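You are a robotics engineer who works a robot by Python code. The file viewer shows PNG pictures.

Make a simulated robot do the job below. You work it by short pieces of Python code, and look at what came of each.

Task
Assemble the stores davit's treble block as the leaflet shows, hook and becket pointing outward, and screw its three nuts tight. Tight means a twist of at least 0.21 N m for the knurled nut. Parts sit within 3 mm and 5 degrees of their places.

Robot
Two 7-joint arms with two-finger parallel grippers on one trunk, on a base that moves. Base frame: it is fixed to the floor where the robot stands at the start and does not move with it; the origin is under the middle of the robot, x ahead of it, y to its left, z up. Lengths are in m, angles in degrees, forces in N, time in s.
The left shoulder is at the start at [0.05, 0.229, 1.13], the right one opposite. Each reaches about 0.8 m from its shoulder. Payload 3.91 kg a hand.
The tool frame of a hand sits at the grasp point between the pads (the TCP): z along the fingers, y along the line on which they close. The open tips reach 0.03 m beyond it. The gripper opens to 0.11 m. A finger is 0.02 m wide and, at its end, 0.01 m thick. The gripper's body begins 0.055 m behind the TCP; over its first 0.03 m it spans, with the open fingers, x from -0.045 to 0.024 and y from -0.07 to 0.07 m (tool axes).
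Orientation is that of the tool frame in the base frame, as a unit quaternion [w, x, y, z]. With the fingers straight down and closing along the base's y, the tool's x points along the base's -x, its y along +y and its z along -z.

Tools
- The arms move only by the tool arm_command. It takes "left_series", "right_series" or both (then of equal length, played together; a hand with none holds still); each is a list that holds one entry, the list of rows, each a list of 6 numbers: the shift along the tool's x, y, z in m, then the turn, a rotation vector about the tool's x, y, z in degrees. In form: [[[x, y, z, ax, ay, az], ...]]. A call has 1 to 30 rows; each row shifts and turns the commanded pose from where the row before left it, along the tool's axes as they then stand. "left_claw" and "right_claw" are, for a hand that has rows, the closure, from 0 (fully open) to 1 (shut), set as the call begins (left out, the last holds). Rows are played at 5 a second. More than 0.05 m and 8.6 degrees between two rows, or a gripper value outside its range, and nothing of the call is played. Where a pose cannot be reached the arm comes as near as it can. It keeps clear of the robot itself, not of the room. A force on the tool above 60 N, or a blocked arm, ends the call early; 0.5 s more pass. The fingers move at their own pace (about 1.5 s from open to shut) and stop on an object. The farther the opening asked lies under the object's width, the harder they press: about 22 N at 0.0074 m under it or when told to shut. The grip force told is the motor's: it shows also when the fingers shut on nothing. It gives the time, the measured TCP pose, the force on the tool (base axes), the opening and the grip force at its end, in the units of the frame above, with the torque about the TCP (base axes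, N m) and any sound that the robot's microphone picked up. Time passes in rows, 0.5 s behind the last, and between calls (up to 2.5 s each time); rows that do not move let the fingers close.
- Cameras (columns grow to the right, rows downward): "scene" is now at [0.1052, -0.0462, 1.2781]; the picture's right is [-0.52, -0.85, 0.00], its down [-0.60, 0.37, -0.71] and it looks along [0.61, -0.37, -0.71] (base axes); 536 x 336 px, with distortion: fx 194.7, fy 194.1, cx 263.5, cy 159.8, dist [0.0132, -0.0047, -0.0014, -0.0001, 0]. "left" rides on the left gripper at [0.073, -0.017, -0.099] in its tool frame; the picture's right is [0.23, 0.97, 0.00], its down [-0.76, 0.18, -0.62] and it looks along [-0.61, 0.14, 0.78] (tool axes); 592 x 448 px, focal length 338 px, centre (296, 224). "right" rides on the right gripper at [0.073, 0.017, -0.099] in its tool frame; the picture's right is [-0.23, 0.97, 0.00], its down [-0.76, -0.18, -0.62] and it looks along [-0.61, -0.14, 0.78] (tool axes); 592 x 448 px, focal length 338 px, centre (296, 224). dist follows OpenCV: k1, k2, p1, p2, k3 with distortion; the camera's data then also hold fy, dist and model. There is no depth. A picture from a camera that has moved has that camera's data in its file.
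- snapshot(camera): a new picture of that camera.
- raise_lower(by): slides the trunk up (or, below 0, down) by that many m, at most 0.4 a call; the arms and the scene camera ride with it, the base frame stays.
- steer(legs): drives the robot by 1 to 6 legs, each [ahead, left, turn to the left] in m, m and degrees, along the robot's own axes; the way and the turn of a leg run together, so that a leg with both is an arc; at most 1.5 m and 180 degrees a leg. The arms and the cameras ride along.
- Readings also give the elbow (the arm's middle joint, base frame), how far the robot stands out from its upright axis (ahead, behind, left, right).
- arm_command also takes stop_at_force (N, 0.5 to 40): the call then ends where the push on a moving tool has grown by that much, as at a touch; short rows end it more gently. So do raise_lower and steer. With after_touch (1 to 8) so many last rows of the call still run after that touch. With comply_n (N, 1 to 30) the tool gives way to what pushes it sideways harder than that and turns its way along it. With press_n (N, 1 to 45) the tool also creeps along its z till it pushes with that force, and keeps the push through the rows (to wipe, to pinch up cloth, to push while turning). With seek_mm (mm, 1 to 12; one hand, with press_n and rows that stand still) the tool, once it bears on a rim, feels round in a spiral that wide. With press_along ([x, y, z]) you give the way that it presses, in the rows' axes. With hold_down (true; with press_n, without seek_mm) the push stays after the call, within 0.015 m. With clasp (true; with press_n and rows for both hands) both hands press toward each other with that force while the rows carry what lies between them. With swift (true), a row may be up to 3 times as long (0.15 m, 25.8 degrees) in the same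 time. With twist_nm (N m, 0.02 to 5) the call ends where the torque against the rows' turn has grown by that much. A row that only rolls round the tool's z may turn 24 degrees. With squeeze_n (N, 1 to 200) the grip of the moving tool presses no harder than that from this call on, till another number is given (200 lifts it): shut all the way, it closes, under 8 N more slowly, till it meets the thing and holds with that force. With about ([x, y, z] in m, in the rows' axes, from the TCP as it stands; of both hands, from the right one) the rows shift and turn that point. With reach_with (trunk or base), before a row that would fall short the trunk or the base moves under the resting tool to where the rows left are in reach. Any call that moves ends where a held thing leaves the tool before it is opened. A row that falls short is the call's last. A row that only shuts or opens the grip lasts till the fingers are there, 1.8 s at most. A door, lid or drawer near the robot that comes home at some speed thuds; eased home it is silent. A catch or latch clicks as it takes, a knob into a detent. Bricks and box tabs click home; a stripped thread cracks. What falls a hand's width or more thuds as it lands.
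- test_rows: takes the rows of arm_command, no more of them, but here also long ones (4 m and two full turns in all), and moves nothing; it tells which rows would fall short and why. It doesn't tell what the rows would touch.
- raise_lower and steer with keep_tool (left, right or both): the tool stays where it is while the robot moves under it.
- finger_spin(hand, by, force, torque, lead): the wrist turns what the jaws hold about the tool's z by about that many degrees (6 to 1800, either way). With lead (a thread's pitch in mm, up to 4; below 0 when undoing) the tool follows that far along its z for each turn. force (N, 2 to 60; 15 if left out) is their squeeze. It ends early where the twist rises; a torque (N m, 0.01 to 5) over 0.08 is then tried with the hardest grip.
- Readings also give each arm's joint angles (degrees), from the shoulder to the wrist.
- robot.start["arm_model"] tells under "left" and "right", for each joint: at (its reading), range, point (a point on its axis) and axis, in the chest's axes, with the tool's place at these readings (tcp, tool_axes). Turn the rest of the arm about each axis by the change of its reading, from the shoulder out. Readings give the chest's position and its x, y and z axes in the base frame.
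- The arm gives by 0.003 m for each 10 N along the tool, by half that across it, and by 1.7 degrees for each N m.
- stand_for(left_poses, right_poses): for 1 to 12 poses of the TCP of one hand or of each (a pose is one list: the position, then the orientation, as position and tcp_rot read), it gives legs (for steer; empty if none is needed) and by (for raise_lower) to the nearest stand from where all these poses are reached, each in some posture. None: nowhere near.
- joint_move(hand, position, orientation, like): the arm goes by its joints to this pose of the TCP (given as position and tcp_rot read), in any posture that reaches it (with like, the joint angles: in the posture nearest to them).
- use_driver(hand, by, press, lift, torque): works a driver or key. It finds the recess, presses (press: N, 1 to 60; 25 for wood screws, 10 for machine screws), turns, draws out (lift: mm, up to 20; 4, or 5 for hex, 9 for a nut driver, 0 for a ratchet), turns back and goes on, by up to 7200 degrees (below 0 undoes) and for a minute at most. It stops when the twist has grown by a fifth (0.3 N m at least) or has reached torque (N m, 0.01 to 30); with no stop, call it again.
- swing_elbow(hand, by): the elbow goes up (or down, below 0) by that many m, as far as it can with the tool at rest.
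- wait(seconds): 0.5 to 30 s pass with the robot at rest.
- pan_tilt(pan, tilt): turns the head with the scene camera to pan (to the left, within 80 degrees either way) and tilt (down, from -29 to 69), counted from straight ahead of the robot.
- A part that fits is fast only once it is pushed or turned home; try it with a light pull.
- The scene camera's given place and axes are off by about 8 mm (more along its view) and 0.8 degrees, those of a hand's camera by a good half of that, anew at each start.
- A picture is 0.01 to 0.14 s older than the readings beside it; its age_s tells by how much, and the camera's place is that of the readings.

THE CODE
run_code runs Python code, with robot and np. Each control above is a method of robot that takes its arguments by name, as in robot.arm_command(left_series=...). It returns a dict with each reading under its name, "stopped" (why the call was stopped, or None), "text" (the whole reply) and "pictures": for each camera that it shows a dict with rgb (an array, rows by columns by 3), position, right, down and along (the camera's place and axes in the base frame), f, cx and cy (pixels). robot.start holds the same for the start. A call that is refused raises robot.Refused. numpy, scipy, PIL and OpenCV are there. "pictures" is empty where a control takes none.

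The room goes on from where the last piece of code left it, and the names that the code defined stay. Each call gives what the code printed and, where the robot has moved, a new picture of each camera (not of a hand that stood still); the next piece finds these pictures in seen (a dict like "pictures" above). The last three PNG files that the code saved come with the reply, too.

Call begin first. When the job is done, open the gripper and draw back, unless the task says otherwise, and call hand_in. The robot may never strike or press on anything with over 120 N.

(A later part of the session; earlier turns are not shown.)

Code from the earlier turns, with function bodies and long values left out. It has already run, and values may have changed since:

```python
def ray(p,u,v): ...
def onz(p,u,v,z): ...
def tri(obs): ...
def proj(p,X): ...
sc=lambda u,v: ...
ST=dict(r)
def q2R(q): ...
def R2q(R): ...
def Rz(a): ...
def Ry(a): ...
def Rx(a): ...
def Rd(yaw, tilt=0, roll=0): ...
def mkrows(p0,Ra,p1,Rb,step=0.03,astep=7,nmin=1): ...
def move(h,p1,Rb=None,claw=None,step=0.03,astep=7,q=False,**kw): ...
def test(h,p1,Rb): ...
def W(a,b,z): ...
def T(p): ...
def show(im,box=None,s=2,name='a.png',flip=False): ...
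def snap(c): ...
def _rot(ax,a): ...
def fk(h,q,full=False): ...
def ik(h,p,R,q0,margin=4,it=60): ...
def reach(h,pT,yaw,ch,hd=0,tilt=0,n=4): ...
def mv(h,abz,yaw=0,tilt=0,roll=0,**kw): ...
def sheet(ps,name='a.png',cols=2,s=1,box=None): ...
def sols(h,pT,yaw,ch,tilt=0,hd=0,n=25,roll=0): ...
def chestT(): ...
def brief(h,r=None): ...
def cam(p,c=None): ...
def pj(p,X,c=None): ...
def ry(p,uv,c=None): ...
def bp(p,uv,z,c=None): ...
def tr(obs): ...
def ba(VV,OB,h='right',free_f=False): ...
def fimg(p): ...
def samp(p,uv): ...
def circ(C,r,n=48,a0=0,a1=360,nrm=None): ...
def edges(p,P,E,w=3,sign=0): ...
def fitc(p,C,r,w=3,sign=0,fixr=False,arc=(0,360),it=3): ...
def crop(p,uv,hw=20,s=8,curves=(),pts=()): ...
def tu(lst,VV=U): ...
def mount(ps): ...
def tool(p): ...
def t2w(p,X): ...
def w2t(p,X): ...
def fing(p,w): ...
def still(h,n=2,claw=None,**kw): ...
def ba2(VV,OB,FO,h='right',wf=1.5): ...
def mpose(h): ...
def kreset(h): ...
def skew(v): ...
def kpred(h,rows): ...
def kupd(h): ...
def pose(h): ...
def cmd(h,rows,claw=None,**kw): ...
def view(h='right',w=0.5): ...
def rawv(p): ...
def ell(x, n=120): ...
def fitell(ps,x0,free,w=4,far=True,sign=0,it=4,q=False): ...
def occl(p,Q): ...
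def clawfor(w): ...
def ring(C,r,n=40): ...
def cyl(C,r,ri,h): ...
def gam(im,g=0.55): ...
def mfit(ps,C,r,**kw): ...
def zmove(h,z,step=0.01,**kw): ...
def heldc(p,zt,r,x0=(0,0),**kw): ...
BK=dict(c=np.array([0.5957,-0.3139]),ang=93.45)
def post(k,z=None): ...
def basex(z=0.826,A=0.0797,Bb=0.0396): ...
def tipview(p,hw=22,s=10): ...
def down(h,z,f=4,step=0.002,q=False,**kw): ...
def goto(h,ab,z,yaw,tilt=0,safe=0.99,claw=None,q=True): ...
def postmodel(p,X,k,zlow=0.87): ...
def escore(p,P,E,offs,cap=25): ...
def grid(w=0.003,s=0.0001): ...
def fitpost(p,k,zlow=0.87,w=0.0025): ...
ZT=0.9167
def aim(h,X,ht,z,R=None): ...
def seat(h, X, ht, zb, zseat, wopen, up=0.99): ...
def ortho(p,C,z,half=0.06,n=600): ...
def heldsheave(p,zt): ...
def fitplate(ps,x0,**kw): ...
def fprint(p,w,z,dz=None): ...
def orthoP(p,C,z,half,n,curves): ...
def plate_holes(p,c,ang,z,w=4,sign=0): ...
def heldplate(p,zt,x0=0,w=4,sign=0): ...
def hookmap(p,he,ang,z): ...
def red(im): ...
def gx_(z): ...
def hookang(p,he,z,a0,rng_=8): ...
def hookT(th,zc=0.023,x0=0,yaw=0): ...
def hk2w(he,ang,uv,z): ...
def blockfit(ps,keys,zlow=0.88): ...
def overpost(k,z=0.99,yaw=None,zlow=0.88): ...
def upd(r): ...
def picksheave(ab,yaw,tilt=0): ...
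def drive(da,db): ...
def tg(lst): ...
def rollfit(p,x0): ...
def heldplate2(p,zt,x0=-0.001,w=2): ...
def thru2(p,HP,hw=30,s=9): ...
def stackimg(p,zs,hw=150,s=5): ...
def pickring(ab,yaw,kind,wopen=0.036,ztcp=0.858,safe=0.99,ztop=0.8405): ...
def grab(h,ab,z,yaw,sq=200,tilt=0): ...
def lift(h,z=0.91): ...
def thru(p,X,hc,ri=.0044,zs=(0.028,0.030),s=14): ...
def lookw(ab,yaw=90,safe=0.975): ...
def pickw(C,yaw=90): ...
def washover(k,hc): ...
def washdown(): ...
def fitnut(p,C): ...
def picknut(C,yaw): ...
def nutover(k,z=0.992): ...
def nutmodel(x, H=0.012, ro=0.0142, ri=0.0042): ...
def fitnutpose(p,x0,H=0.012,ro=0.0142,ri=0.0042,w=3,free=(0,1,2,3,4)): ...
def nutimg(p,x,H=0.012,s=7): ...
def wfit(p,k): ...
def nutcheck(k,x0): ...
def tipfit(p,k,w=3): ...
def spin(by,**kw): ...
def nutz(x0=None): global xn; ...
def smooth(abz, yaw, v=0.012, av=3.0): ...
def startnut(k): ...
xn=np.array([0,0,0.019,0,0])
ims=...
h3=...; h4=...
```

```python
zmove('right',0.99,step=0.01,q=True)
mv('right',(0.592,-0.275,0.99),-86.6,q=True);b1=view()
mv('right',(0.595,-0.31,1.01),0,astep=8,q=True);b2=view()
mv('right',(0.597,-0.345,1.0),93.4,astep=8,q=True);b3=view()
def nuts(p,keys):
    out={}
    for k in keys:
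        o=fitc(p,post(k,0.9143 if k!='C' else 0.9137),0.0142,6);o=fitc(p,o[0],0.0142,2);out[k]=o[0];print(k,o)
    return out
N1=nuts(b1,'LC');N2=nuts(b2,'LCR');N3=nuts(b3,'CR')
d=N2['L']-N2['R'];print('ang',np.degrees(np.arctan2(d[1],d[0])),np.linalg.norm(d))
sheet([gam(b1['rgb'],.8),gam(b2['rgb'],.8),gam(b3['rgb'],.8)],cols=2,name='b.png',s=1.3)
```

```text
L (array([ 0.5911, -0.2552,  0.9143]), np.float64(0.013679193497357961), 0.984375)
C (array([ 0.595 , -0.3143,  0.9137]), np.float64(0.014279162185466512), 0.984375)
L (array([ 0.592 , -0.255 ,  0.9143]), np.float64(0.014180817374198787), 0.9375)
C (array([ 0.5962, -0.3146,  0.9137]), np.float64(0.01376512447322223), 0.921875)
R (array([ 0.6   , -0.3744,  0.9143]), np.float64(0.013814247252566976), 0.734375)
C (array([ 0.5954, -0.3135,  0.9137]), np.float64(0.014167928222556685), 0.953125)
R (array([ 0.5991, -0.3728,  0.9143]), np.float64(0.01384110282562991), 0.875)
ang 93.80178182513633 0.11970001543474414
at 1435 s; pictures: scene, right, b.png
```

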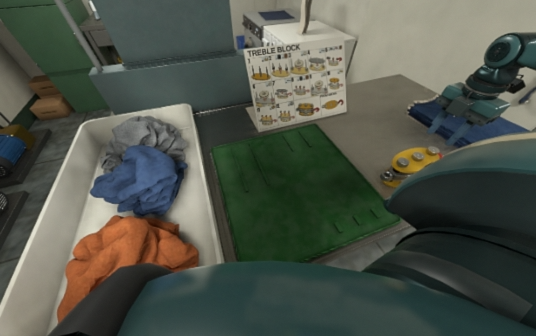

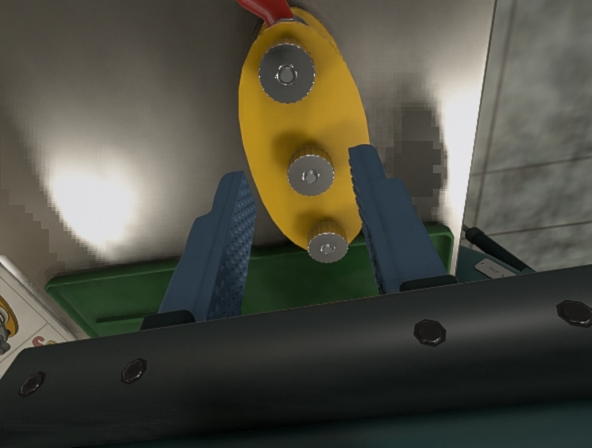

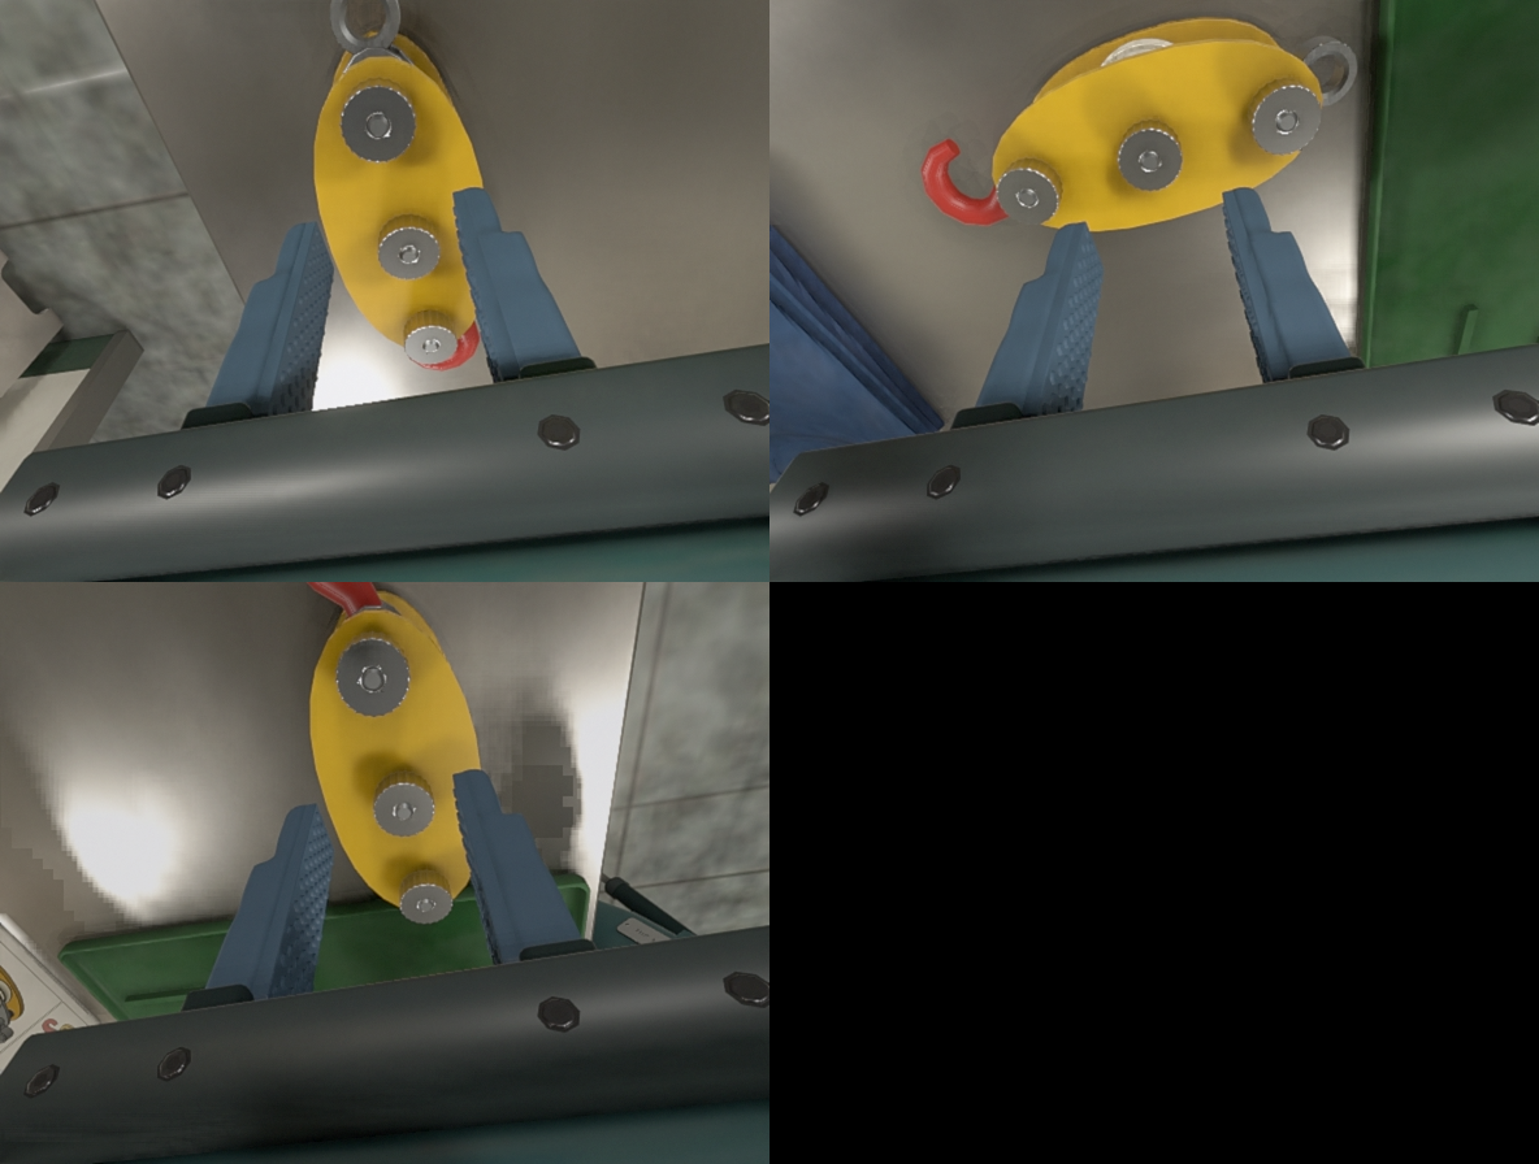

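```python
BK['c']=np.array([0.5954,-0.3139]);BK['ang']=93.7
mv('right',(0.600,-0.395,0.975),93.4,q=True);b4=view()
print('hook',hookang(b4,post('R'),0.858,BK['ang']-180),'ideal',BK['ang']-180)
print('hook (yaw 0 view)',hookang(b2,post('R'),0.858,BK['ang']-180))
a=np.radians(BK['ang']);u=np.array([np.cos(a),np.sin(a),0])
line=[post('C',0.862)+u*s for s in np.arange(-0.16,0.13,0.002)]
sheet([orthoP(h4,post('L')+u*0.025,0.862,0.05,600,[line]),orthoP(b4,post('R')-u*0.04,0.858,0.06,600,[line])],name='b.png')
```

```text
hook (np.float64(0.8053496329032718), np.float64(-86.8)) ideal -86.3
hook (yaw 0 view) (np.float64(0.5631779387262402), np.float64(-86.3))
at 1437 s; pictures: scene, right, b.png
```

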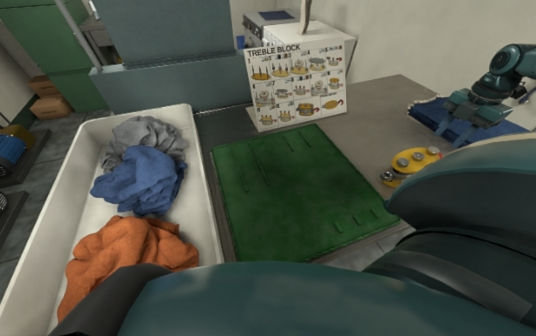

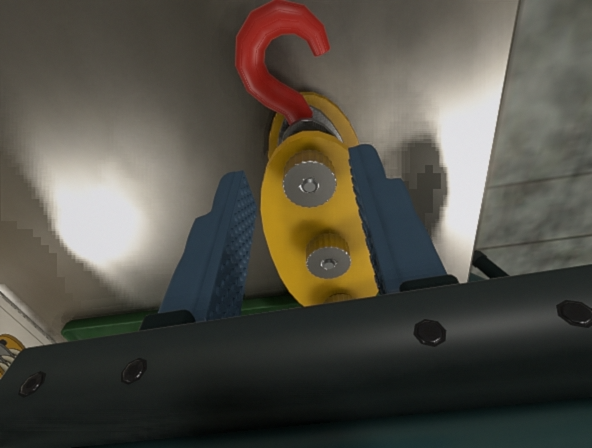

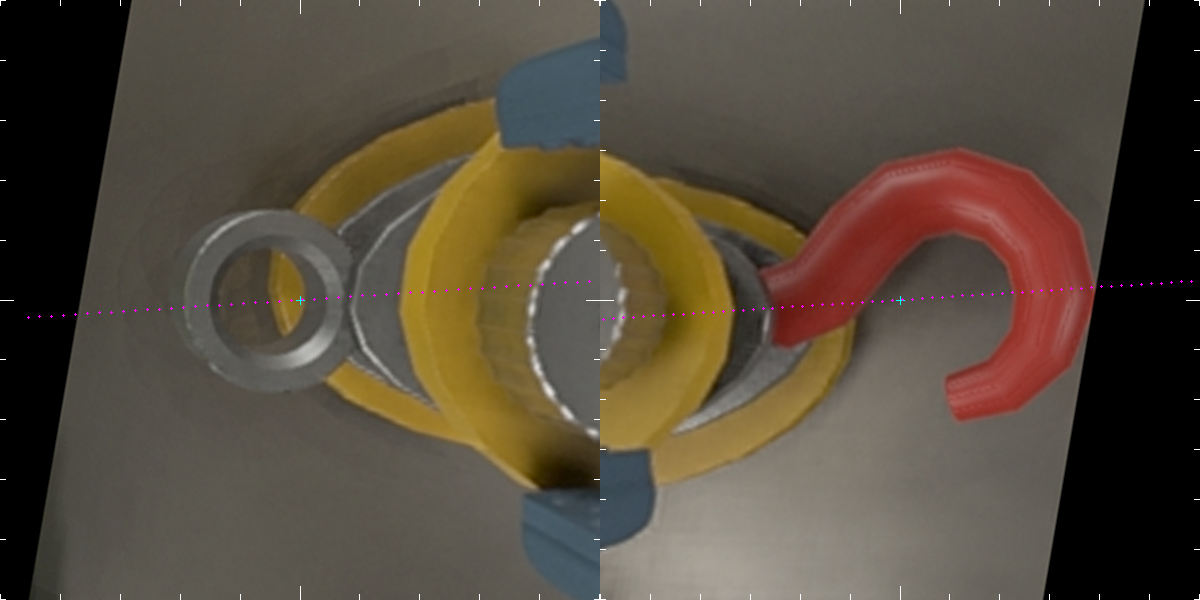

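```python
def onnut(k,z=0.9335,yaw=93.4):
    goto('right',post(k)[:2],0.955,yaw,safe=0.965,claw=clawfor(0.040))
    r=down('right',z,f=3,step=0.003,q=True)
    if r['stopped']: brief('right');return None
    for i in range(3):
        p=view();x=fitnutpose(p,[0,0,z-0.914,0,0],free=(0,1,2),w=5)
        zt=pose('right')[0][2]-0.9138;xc=x[0]+(x[2]-zt)*0.6*0.5   # half-trust the known height
        d=np.array([xc,x[1]+0.0002]);print('offset',np.round(d*1000,2))
        if np.abs(d).max()<0.0007: break
        d=np.sign(d)*np.maximum(np.abs(d)-0.0005,0);cmd('right',[[d[0],d[1],0,0,0,0],[0]*6])
    return p,x
o=onnut('R')
if o:
    r=spin(720,force=15,lead=1.25,torque=0.27)
    h4=view();x=fitnutpose(h4,[0,0,0.0195,0,0],free=(0,1,2));print('nut top',t2w(h4,x[:3]))
    sheet([nutimg(*o),nutimg(h4,x)],name='b.png')
```

```text
nut top [ 0.07  0.76 19.02] tilt [0. 0.] med 0.38 101
offset [-0.06  0.96]
nut top [ 0.2   0.84 18.87] tilt [0. 0.] med 0.39 101
offset [0.02 1.04]
nut top [ 0.49 -0.08 18.99] tilt [0. 0.] med 0.4 101
offset [0.31 0.12]
right t 1458.4 T [ 0.5986 -0.3736  0.933 ] z [ 0.  0. -1.] yaw -127.5 F [-0.3, 0.5, 1.1] M [-0.01, -0.03, 0.01] w 0.0422 gf 0.1 q [ 26 107 -61  78 115 -61 104] stop it turns too hard, or the strokes slip, at about 0.24 N m 
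['fingers rolled: 199.0', 'strokes: 3', 'stopped: it turns too hard, or the strokes slip, at about 0.24 N m'] ['clock: 1458.4', 'left_position: [0.6333, 0.3413, 1.2406]']
nut top [-2.38 -0.9  21.79] tilt [0. 0.] med 0.37 97
nut top [ 0.5964 -0.375   0.9112]
at 1459 s; pictures: scene, right, b.png
```

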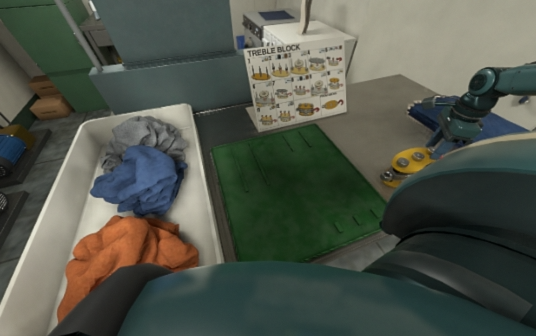

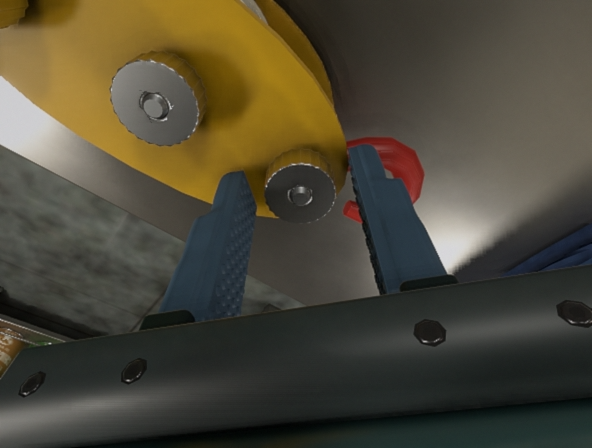

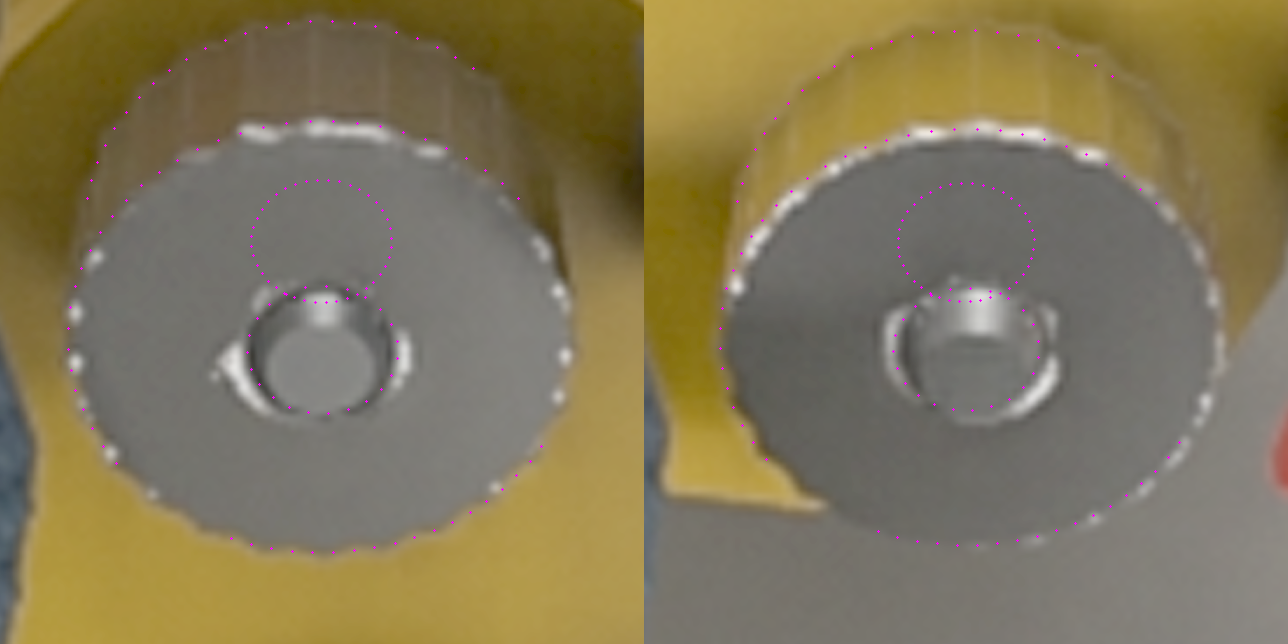

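```python
pc=post('R')
mv('right',(pc[0],pc[1],0.9335),-20,astep=8,q=True)
mv('right',(pc[0],pc[1],0.9335),93.4,astep=8,q=True)
def centre(z=0.9325):
    r=down('right',z,f=3,step=0.001,q=True) if pose('right')[0][2]>z+0.0003 else None
    for i in range(3):
        p=view();x=fitnutpose(p,[0,0,z-0.9135,0,0],free=(0,1,2),w=5)
        zt=pose('right')[0][2]-0.9135;xc=x[0]+(x[2]-zt)*0.6*0.5
        d=np.array([xc,x[1]+0.0002]);print('offset',np.round(d*1000,2))
        if np.abs(d).max()<0.0007: break
        d=np.sign(d)*np.maximum(np.abs(d)-0.0005,0);cmd('right',[[d[0],d[1],0,0,0,0],[0]*6])
    return p,x
p0,x0_=centre()
def mz(n=6):
    v=[]
    for i in range(n): upd(robot.wait(seconds=0.5));v.append(ST['right_ft_torque'][2])
    return np.array(v)
b=mz(8);print('free',b,b.mean())
still('right',5,1.0,squeeze_n=200);brief('right');g0=view()
out=[]
for i in range(8):
    r=cmd('right',[[0,0,0,0,0,1]]*4);out.append((4*(i+1),ST['right_ft_torque'][2],ST['right_wrist_force'],ST['right_grip_width']));print(out[-1],r['stopped'])
    if r['stopped']:break
v=mz(6);print('hold',v,v.mean());g1=view()
sheet([nutimg(g0,x0_),nutimg(g1,x0_)],name='b.png')
```

```text
nut top [-0.04  0.91 19.52] tilt [0. 0.] med 0.4 100
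offset [0.08 1.11]
nut top [ 0.41 -0.01 19.43] tilt [0. 0.] med 0.38 101
offset [0.58 0.19]
free [ 0.    0.01  0.    0.03 -0.01 -0.01 -0.01 -0.01] 0.0
right t 1473.2 T [ 0.5988 -0.3729  0.9324] z [-0.    -0.001 -1.   ] yaw 93.4 F [0.1, -0.1, 0.0] M [-0.01, -0.02, 0.02] w 0.0271 gf 22.2 q [  42  105  -71   78  108  -66 -114] stop None 
(4, 0.26, [0.2, 0.1, -0.5], 0.0271) None
(8, 0.28, [0.0, -0.8, 0.0], 0.0271) None
(12, 0.27, [0.3, 0.2, 0.3], 0.0271) None
(16, 0.26, [0.8, 0.3, -0.8], 0.0271) None
(20, 0.29, [-0.4, -0.1, 0.6], 0.0271) None
(24, 0.25, [0.3, -0.2, 0.4], 0.0271) None
(28, 0.24, [1.9, 1.7, 0.4], 0.0271) None
(32, 0.35, [1.1, 2.2, 0.1], 0.0271) None
hold [0.12 0.11 0.1  0.06 0.09 0.08] 0.09333333333333332
at 1486 s; pictures: scene, right, b.png
```

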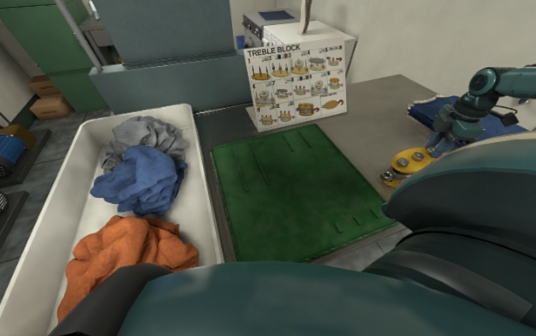

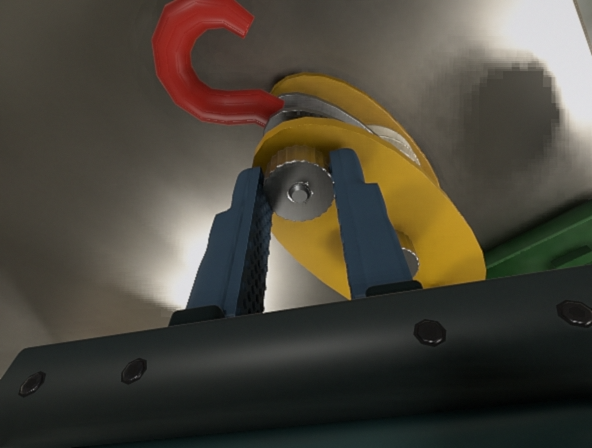

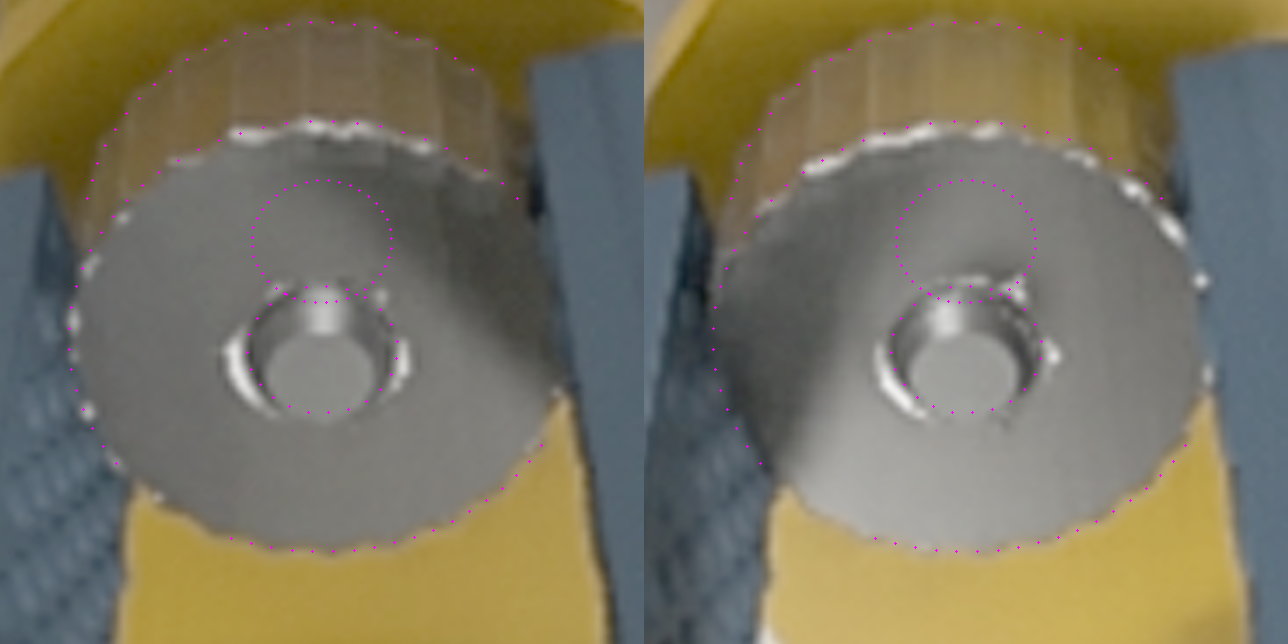

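```python
still('right',3,clawfor(0.040));g2=view()
print('C nut seen at',fitc(g2,post('C',0.9137),0.0142,6))
o=onnut('L',z=0.9335)
if o:
    r=spin(720,force=15,lead=1.25,torque=0.27)
    h4=view();x=fitnutpose(h4,[0,0,0.0195,0,0],free=(0,1,2));print('nut top',t2w(h4,x[:3]))
    sheet([nutimg(*o),nutimg(h4,x)],name='b.png')
```

```text
C nut seen at (array([ 0.594 , -0.3141,  0.9137]), np.float64(0.014856982960108499), 0.34375)
nut top [-0.21 -0.14 19.08] tilt [0. 0.] med 0.39 101
offset [-0.41  0.06]
right t 1508.4 T [ 0.5925 -0.254   0.934 ] z [-0.    -0.003 -1.   ] yaw -126.7 F [-0.4, -0.7, 0.1] M [0.03, 0.0, -0.02] w 0.0423 gf 0.0 q [ 24 114 -59 106 106 -54 128] stop the twist at the wrist rose to the torque asked for 
['fingers rolled: 199.0', 'strokes: 3', 'stopped: the twist at the wrist rose to the torque asked for'] ['clock: 1508.4', 'left_position: [0.6333, 0.3413, 1.2406]']
nut top [-2.   -0.86 22.42] tilt [0. 0.] med 0.38 93
nut top [ 0.5906 -0.2552  0.9116]
at 1509 s; pictures: scene, right, b.png
```

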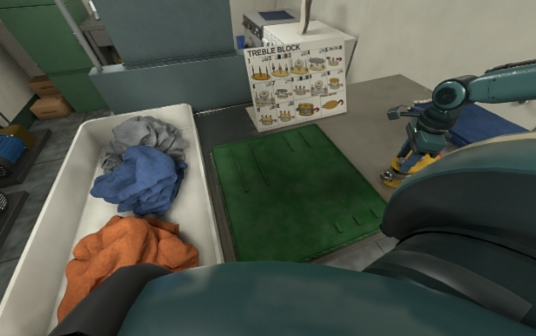

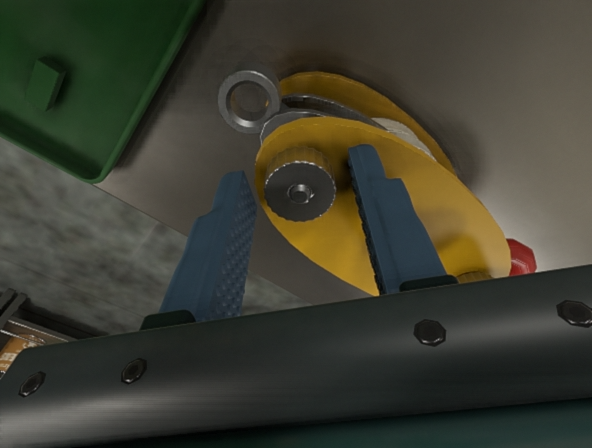

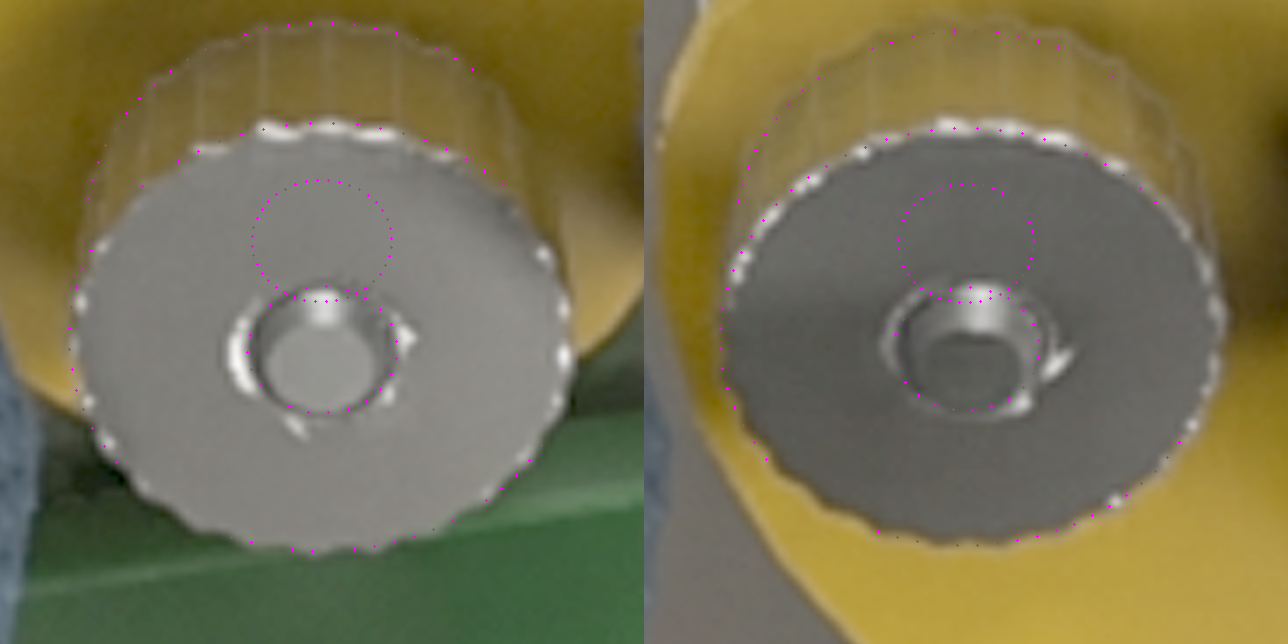

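```python
def proof(k,n=8):
    pc=post(k)
    p0,x0_=centre();ps,Rs=pose('right')
    b=mz(5);print('free',b,b.mean())
    still('right',5,1.0,squeeze_n=200);out=[]
    for i in range(n):
        r=cmd('right',[[0,0,0,0,0,1]]*4);out.append(ST['right_ft_torque'][2])
        if r['stopped']:print(r['stopped']);break
    print(k,'twist',out,'mean',np.mean(out),'F',ST['right_wrist_force'])
    still('right',3,clawfor(0.040));move('right',ps,Rs,q=True)
    p1=view();x1=fitnutpose(p1,[*x0_[:3],0,0],free=(0,1,2))
    c=lambda p,x:gam(crop(p,pj(p,t2w(p,x[:3]+[0,0,.003])),46,7))
    sheet([c(p0,x0_),c(p1,x1)],name='b.png');sheet([p0,p1],name='a.png')
pc=post('L')
mv('right',(pc[0],pc[1],0.9335),-20,astep=8,q=True)
mv('right',(pc[0],pc[1],0.9335),93.4,astep=8,q=True)
proof('L')
```

```text
nut top [-1.24 -0.65 17.48] tilt [0. 0.] med 0.4 99
offset [-1.62 -0.45]
nut top [-0.29 -0.27 17.39] tilt [0. 0.] med 0.4 101
offset [-0.67 -0.07]
free [ 0.01 -0.01  0.01 -0.07  0.  ] -0.012
L twist [0.17, 0.17, 0.11, 0.08, 0.09, 0.01, 0.28, 0.32] mean 0.15375 F [-0.8, -0.2, 0.0]
nut top [ 0.1   0.11 17.58] tilt [0. 0.] med 0.38 96
at 1533 s; pictures: scene, right, b.png, a.png
```

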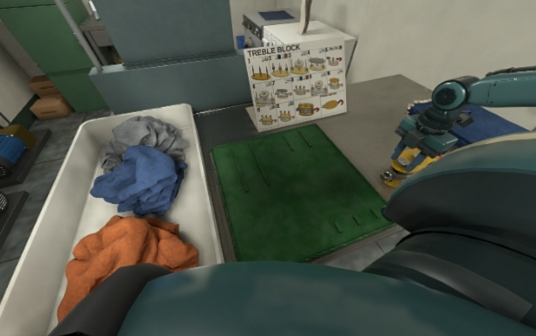

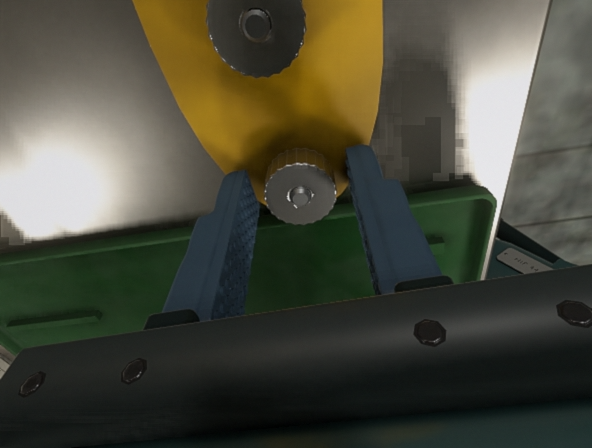

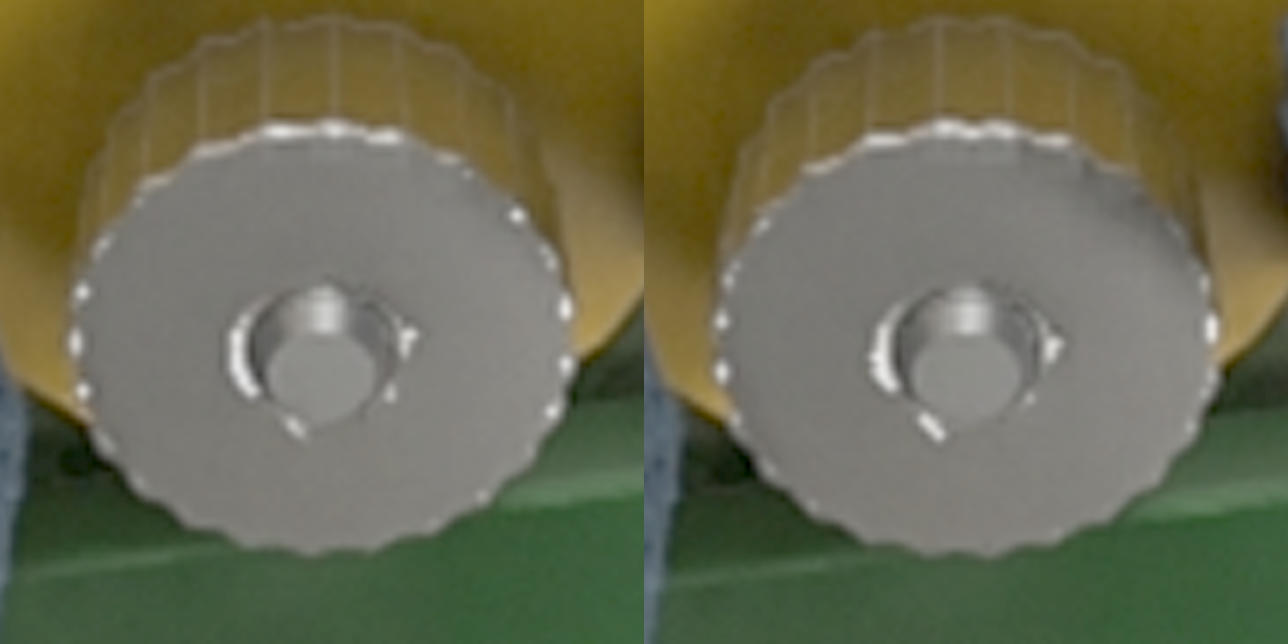

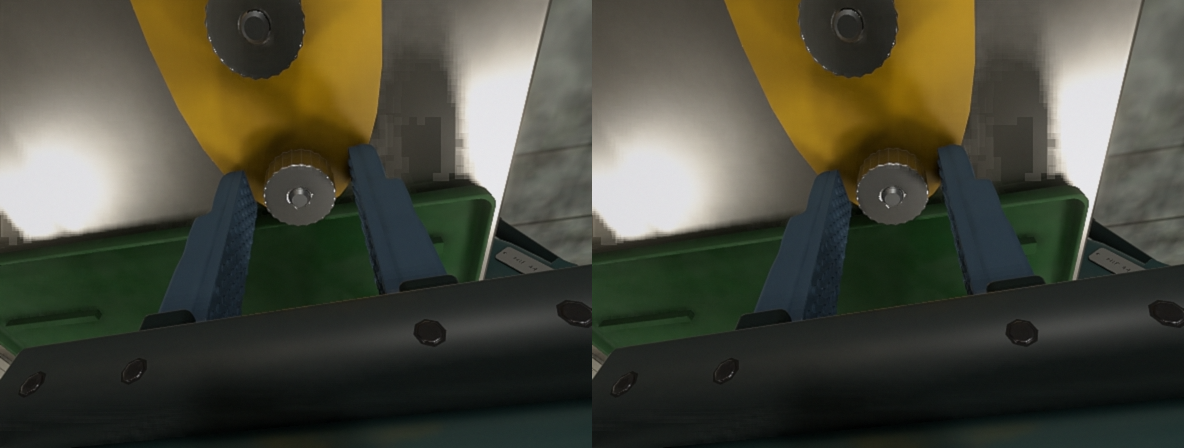

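```python
proof('L',n=9)
```

```text
nut top [ 0.05  0.07 17.62] tilt [0. 0.] med 0.4 97
offset [-0.27  0.27]
free [-0.01  0.01  0.   -0.01 -0.02] -0.006
L twist [0.25, 0.26, 0.28, 0.23, 0.2, 0.2, 0.14, 0.1, 0.05] mean 0.19000000000000003 F [0.3, -0.3, -0.2]
nut top [-0.03 -0.53 17.82] tilt [0. 0.] med 0.41 101
at 1550 s; pictures: scene, b.png, a.png
```

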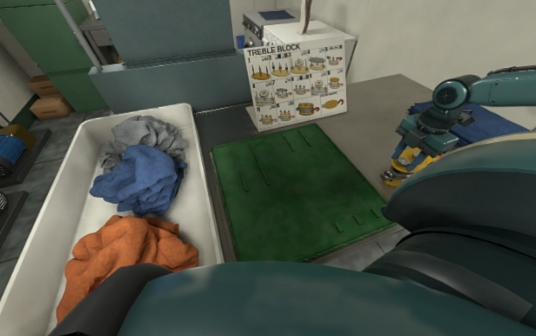

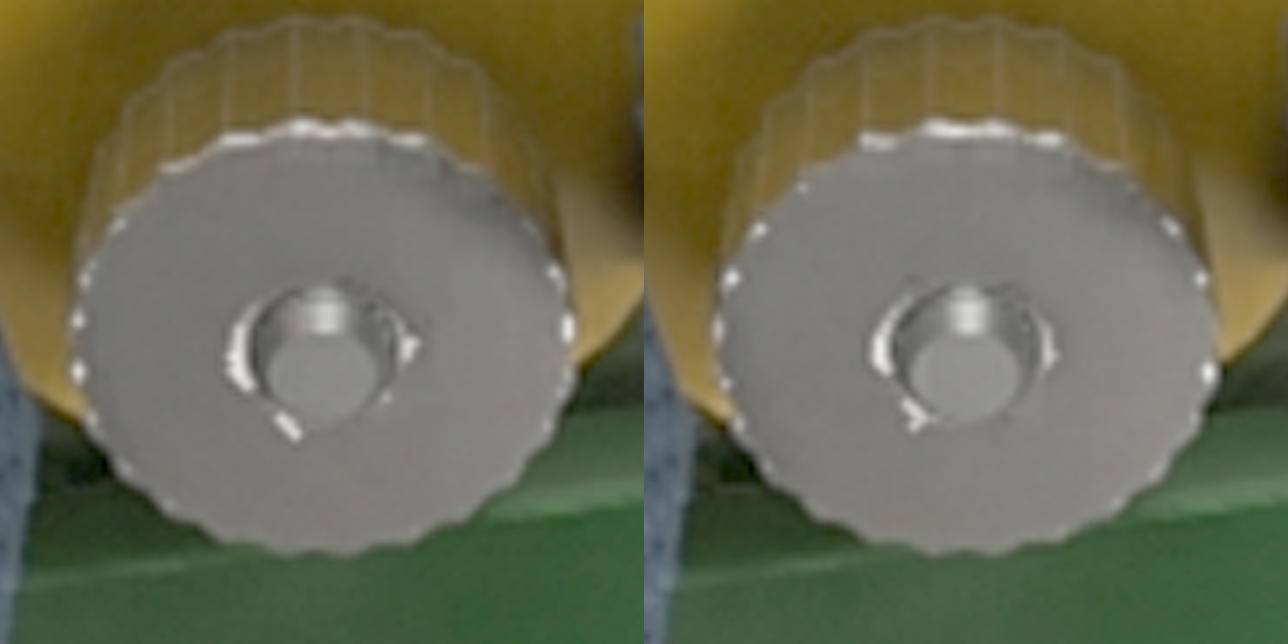

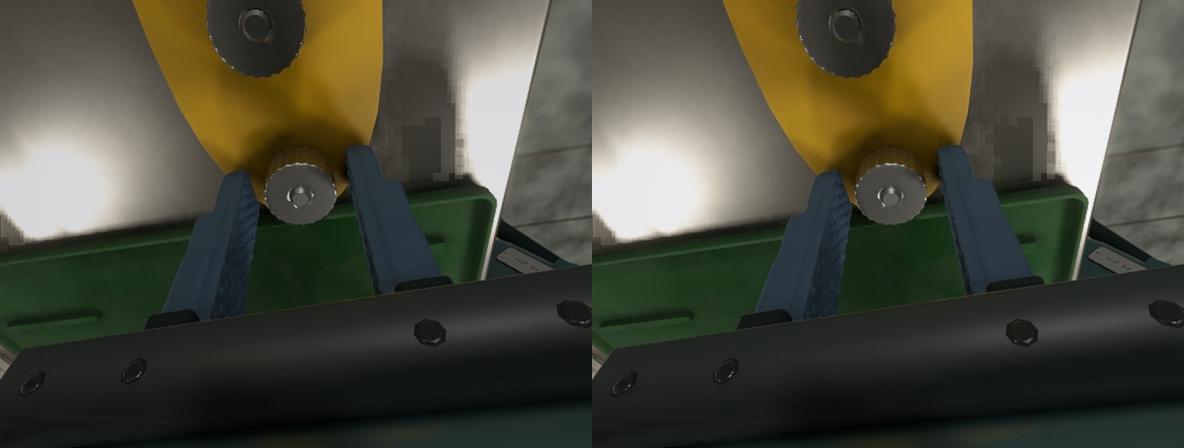

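```python
proof('L',n=18)
import shutil;shutil.copy('b.png','c.png')
o=onnut('C',z=0.9335)
proof('C',n=10)
```

```text
nut top [ 0.11 -0.56 17.66] tilt [0. 0.] med 0.4 98
offset [-0.19 -0.36]
free [0.03 0.02 0.04 0.03 0.01] 0.026000000000000002
L twist [-0.01, 0.23, 0.33, 0.23, 0.37, 0.33, 0.34, 0.33, 0.26, 0.34, 0.34, 0.37, 0.28, 0.26, 0.26, 0.18, 0.17, 0.09] mean 0.2611111111111111 F [0.7, -0.7, -0.1]
nut top [-0.19 -0.46 18.11] tilt [0. 0.] med 0.38 95
nut top [-0.59  0.47 19.03] tilt [0. 0.] med 0.4 92
offset [-0.71  0.67]
nut top [-0.71 -0.01 19.54] tilt [0. 0.] med 0.38 96
offset [-0.68  0.19]
nut top [-0.48 -0.05 18.12] tilt [0. 0.] med 0.4 98
offset [-0.7   0.15]
free [0.02 0.03 0.01 0.02 0.  ] 0.016
C twist [0.11, 0.11, 0.09, 0.1, 0.1, 0.11, 0.1, 0.13, 0.1, 0.17] mean 0.11200000000000002 F [0.5, -0.1, 0.3]
nut top [-0.82 -0.41 18.49] tilt [0. 0.] med 0.39 100
at 1601 s; pictures: scene, right, c.png, b.png, a.png
```

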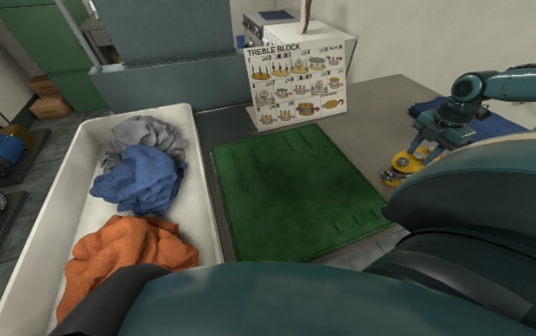

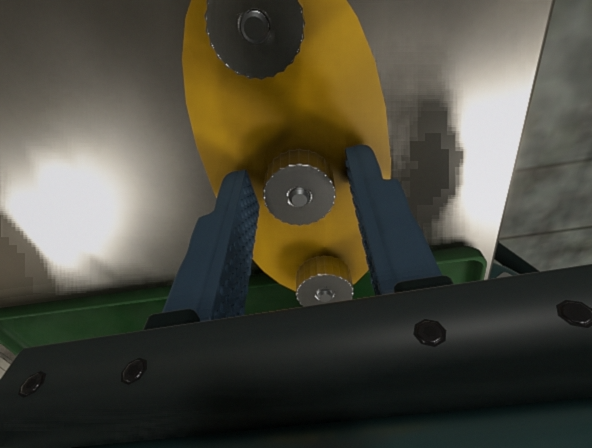

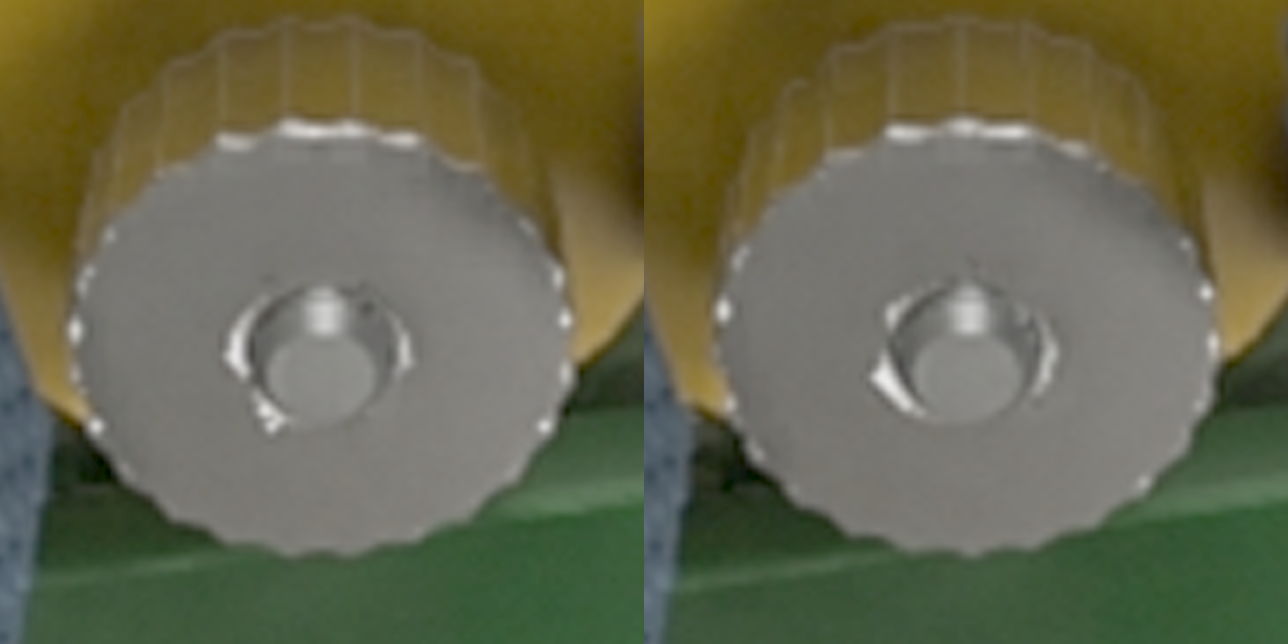

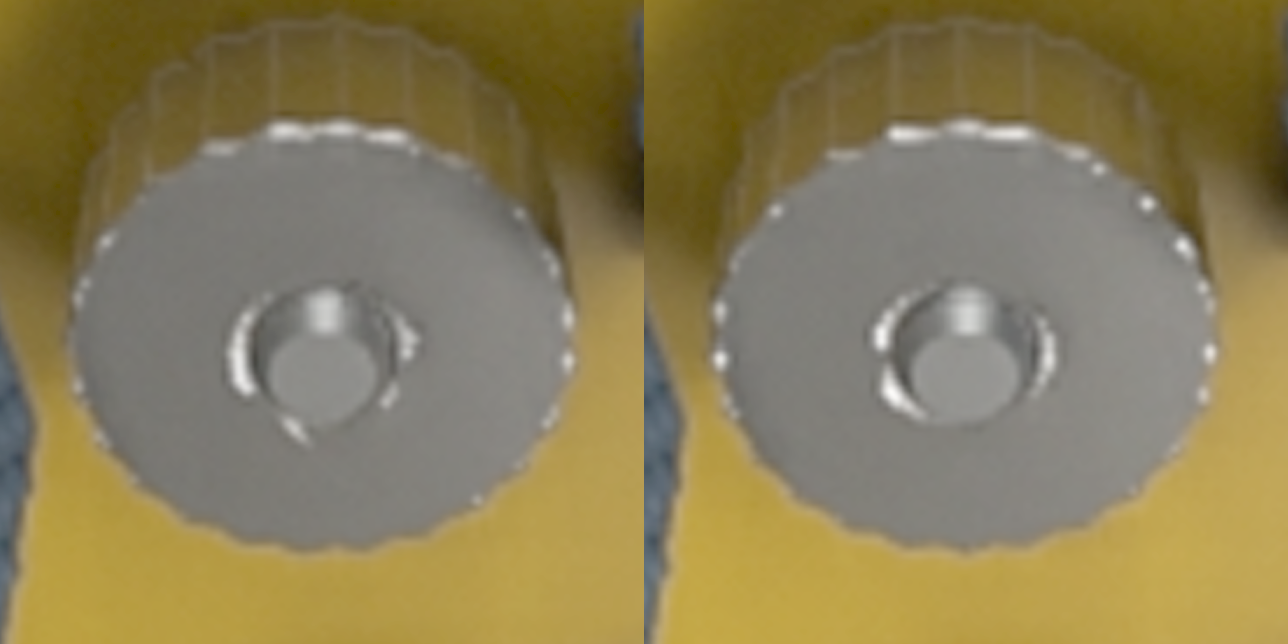

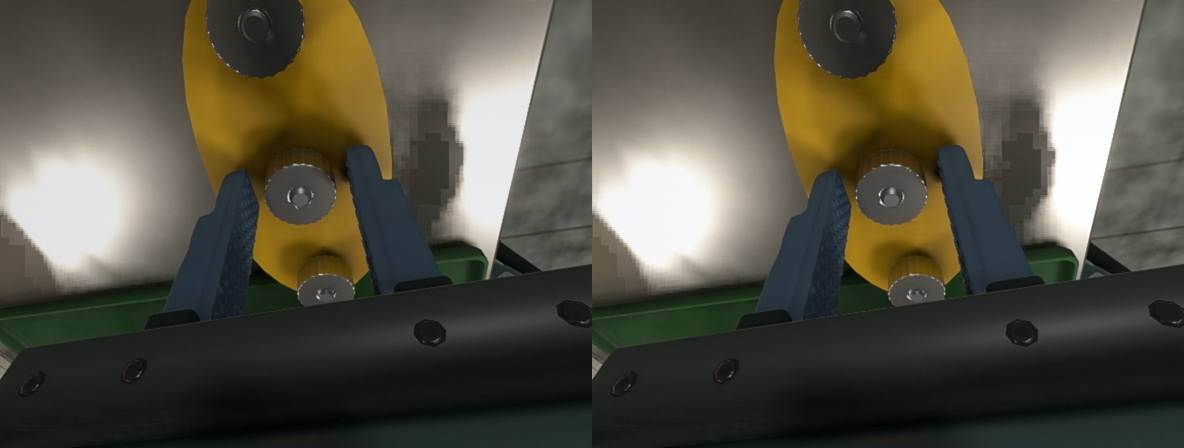

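```python
def tighten(k,n=30,goal=0.30,need=4):
    p0,x0_=centre();ps,Rs=pose('right')
    still('right',5,1.0,squeeze_n=200);out=[]
    for i in range(n):
        r=cmd('right',[[0,0,0,0,0,1]]*4);out.append(ST['right_ft_torque'][2])
        if r['stopped']:print(r['stopped']);break
        if sum(np.array(out)>=goal)>=need:break
    print(k,'twist',out,'F',ST['right_wrist_force'])
    still('right',3,clawfor(0.040));move('right',ps,Rs,q=True)
    p1=view();x1=fitnutpose(p1,[*x0_[:3],0,0],free=(0,1,2))
    c=lambda p,x:gam(crop(p,pj(p,t2w(p,x[:3]+[0,0,.003])),46,7))
    sheet([c(p0,x0_),c(p1,x1)],name='b.png');sheet([p0,p1],name='a.png')
    return out
tighten('C',n=22)
```

```text
nut top [-0.75 -0.47 18.34] tilt [0. 0.] med 0.39 97
offset [-0.9  -0.27]
nut top [ 0.13 -0.08 18.42] tilt [0. 0.] med 0.39 100
offset [0.   0.12]
C twist [0.13, 0.14, 0.13, 0.18, 0.19, 0.25, 0.2, 0.21, 0.13, 0.29, 0.29, 0.31, 0.29, 0.23, 0.25, 0.19, 0.15, 0.07, 0.04, 0.0, 0.25, 0.3] F [-0.6, -1.2, -0.7]
nut top [-0.59 -0.07 18.73] tilt [0. 0.] med 0.41 96
at 1633 s; pictures: scene, b.png, a.png
```

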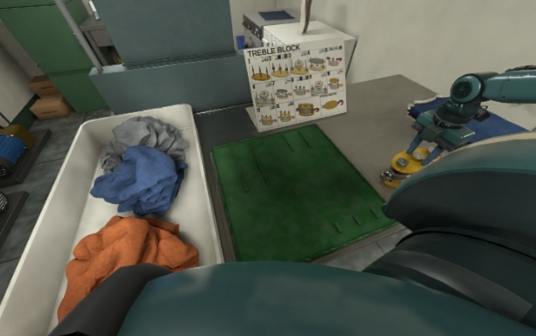

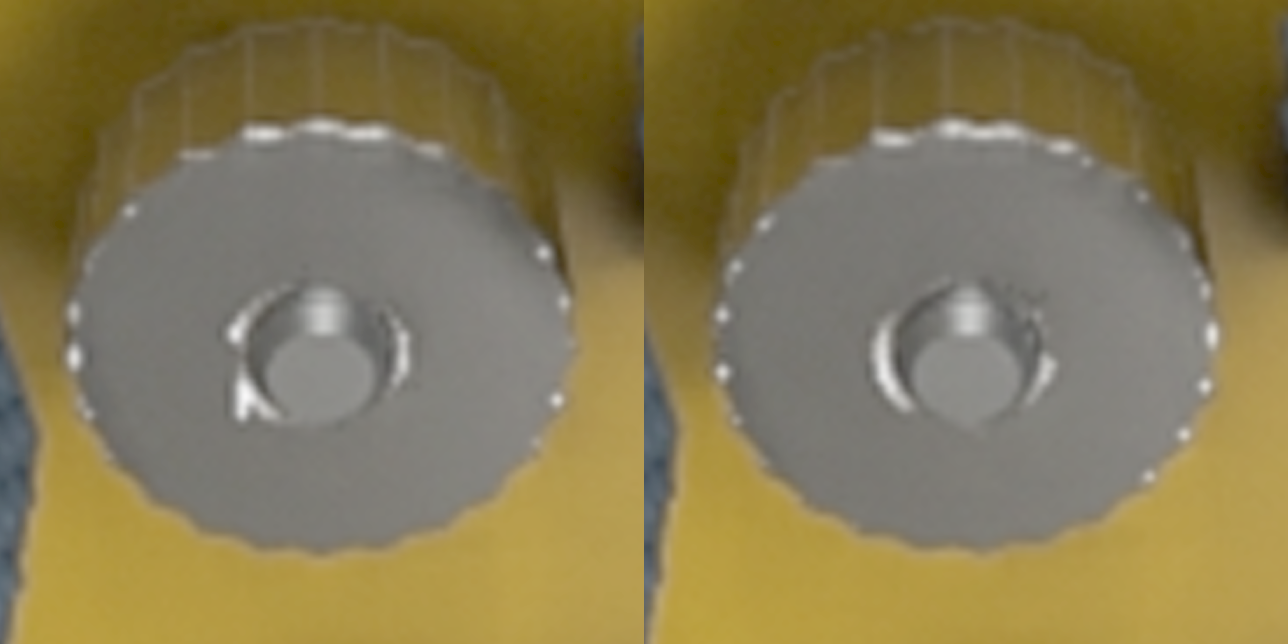

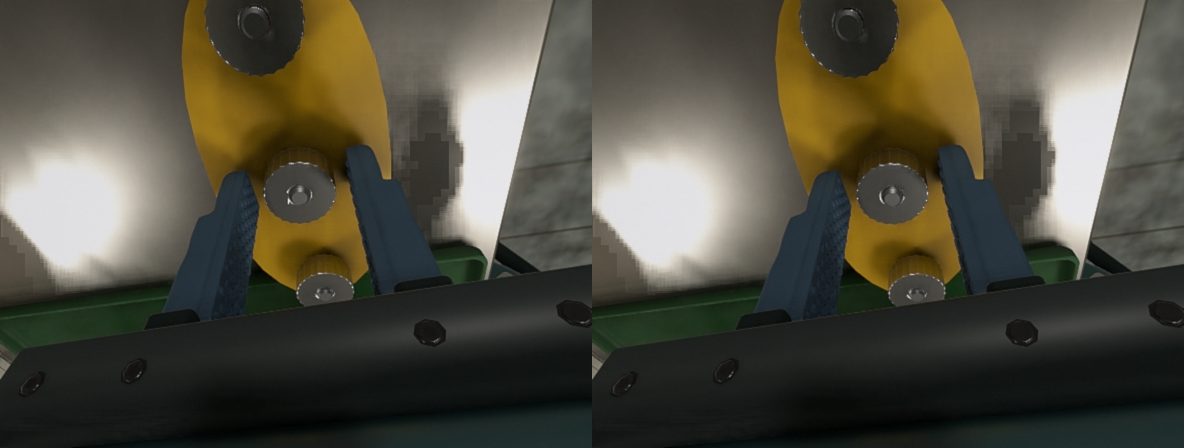

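```python
o=onnut('R',z=0.9335)
tighten('R',n=22)
```

```text
nut top [ 0.42  1.33 19.34] tilt [0. 0.] med 0.41 99
offset [0.32 1.53]
nut top [-0.3  -0.04 19.73] tilt [0. 0.] med 0.4 99
offset [-0.26  0.16]
nut top [-0.44 -0.08 18.83] tilt [0. 0.] med 0.38 95
offset [-0.48  0.12]
R twist [0.29, 0.25, 0.25, 0.21, 0.09, 0.08, 0.04, -0.03, 0.24, 0.28, 0.35, 0.38, 0.36, 0.37] F [-1.3, -0.5, 0.5]
nut top [-0.07  0.39 19.41] tilt [0. 0.] med 0.4 99
at 1659 s; pictures: scene, right, b.png, a.png
```

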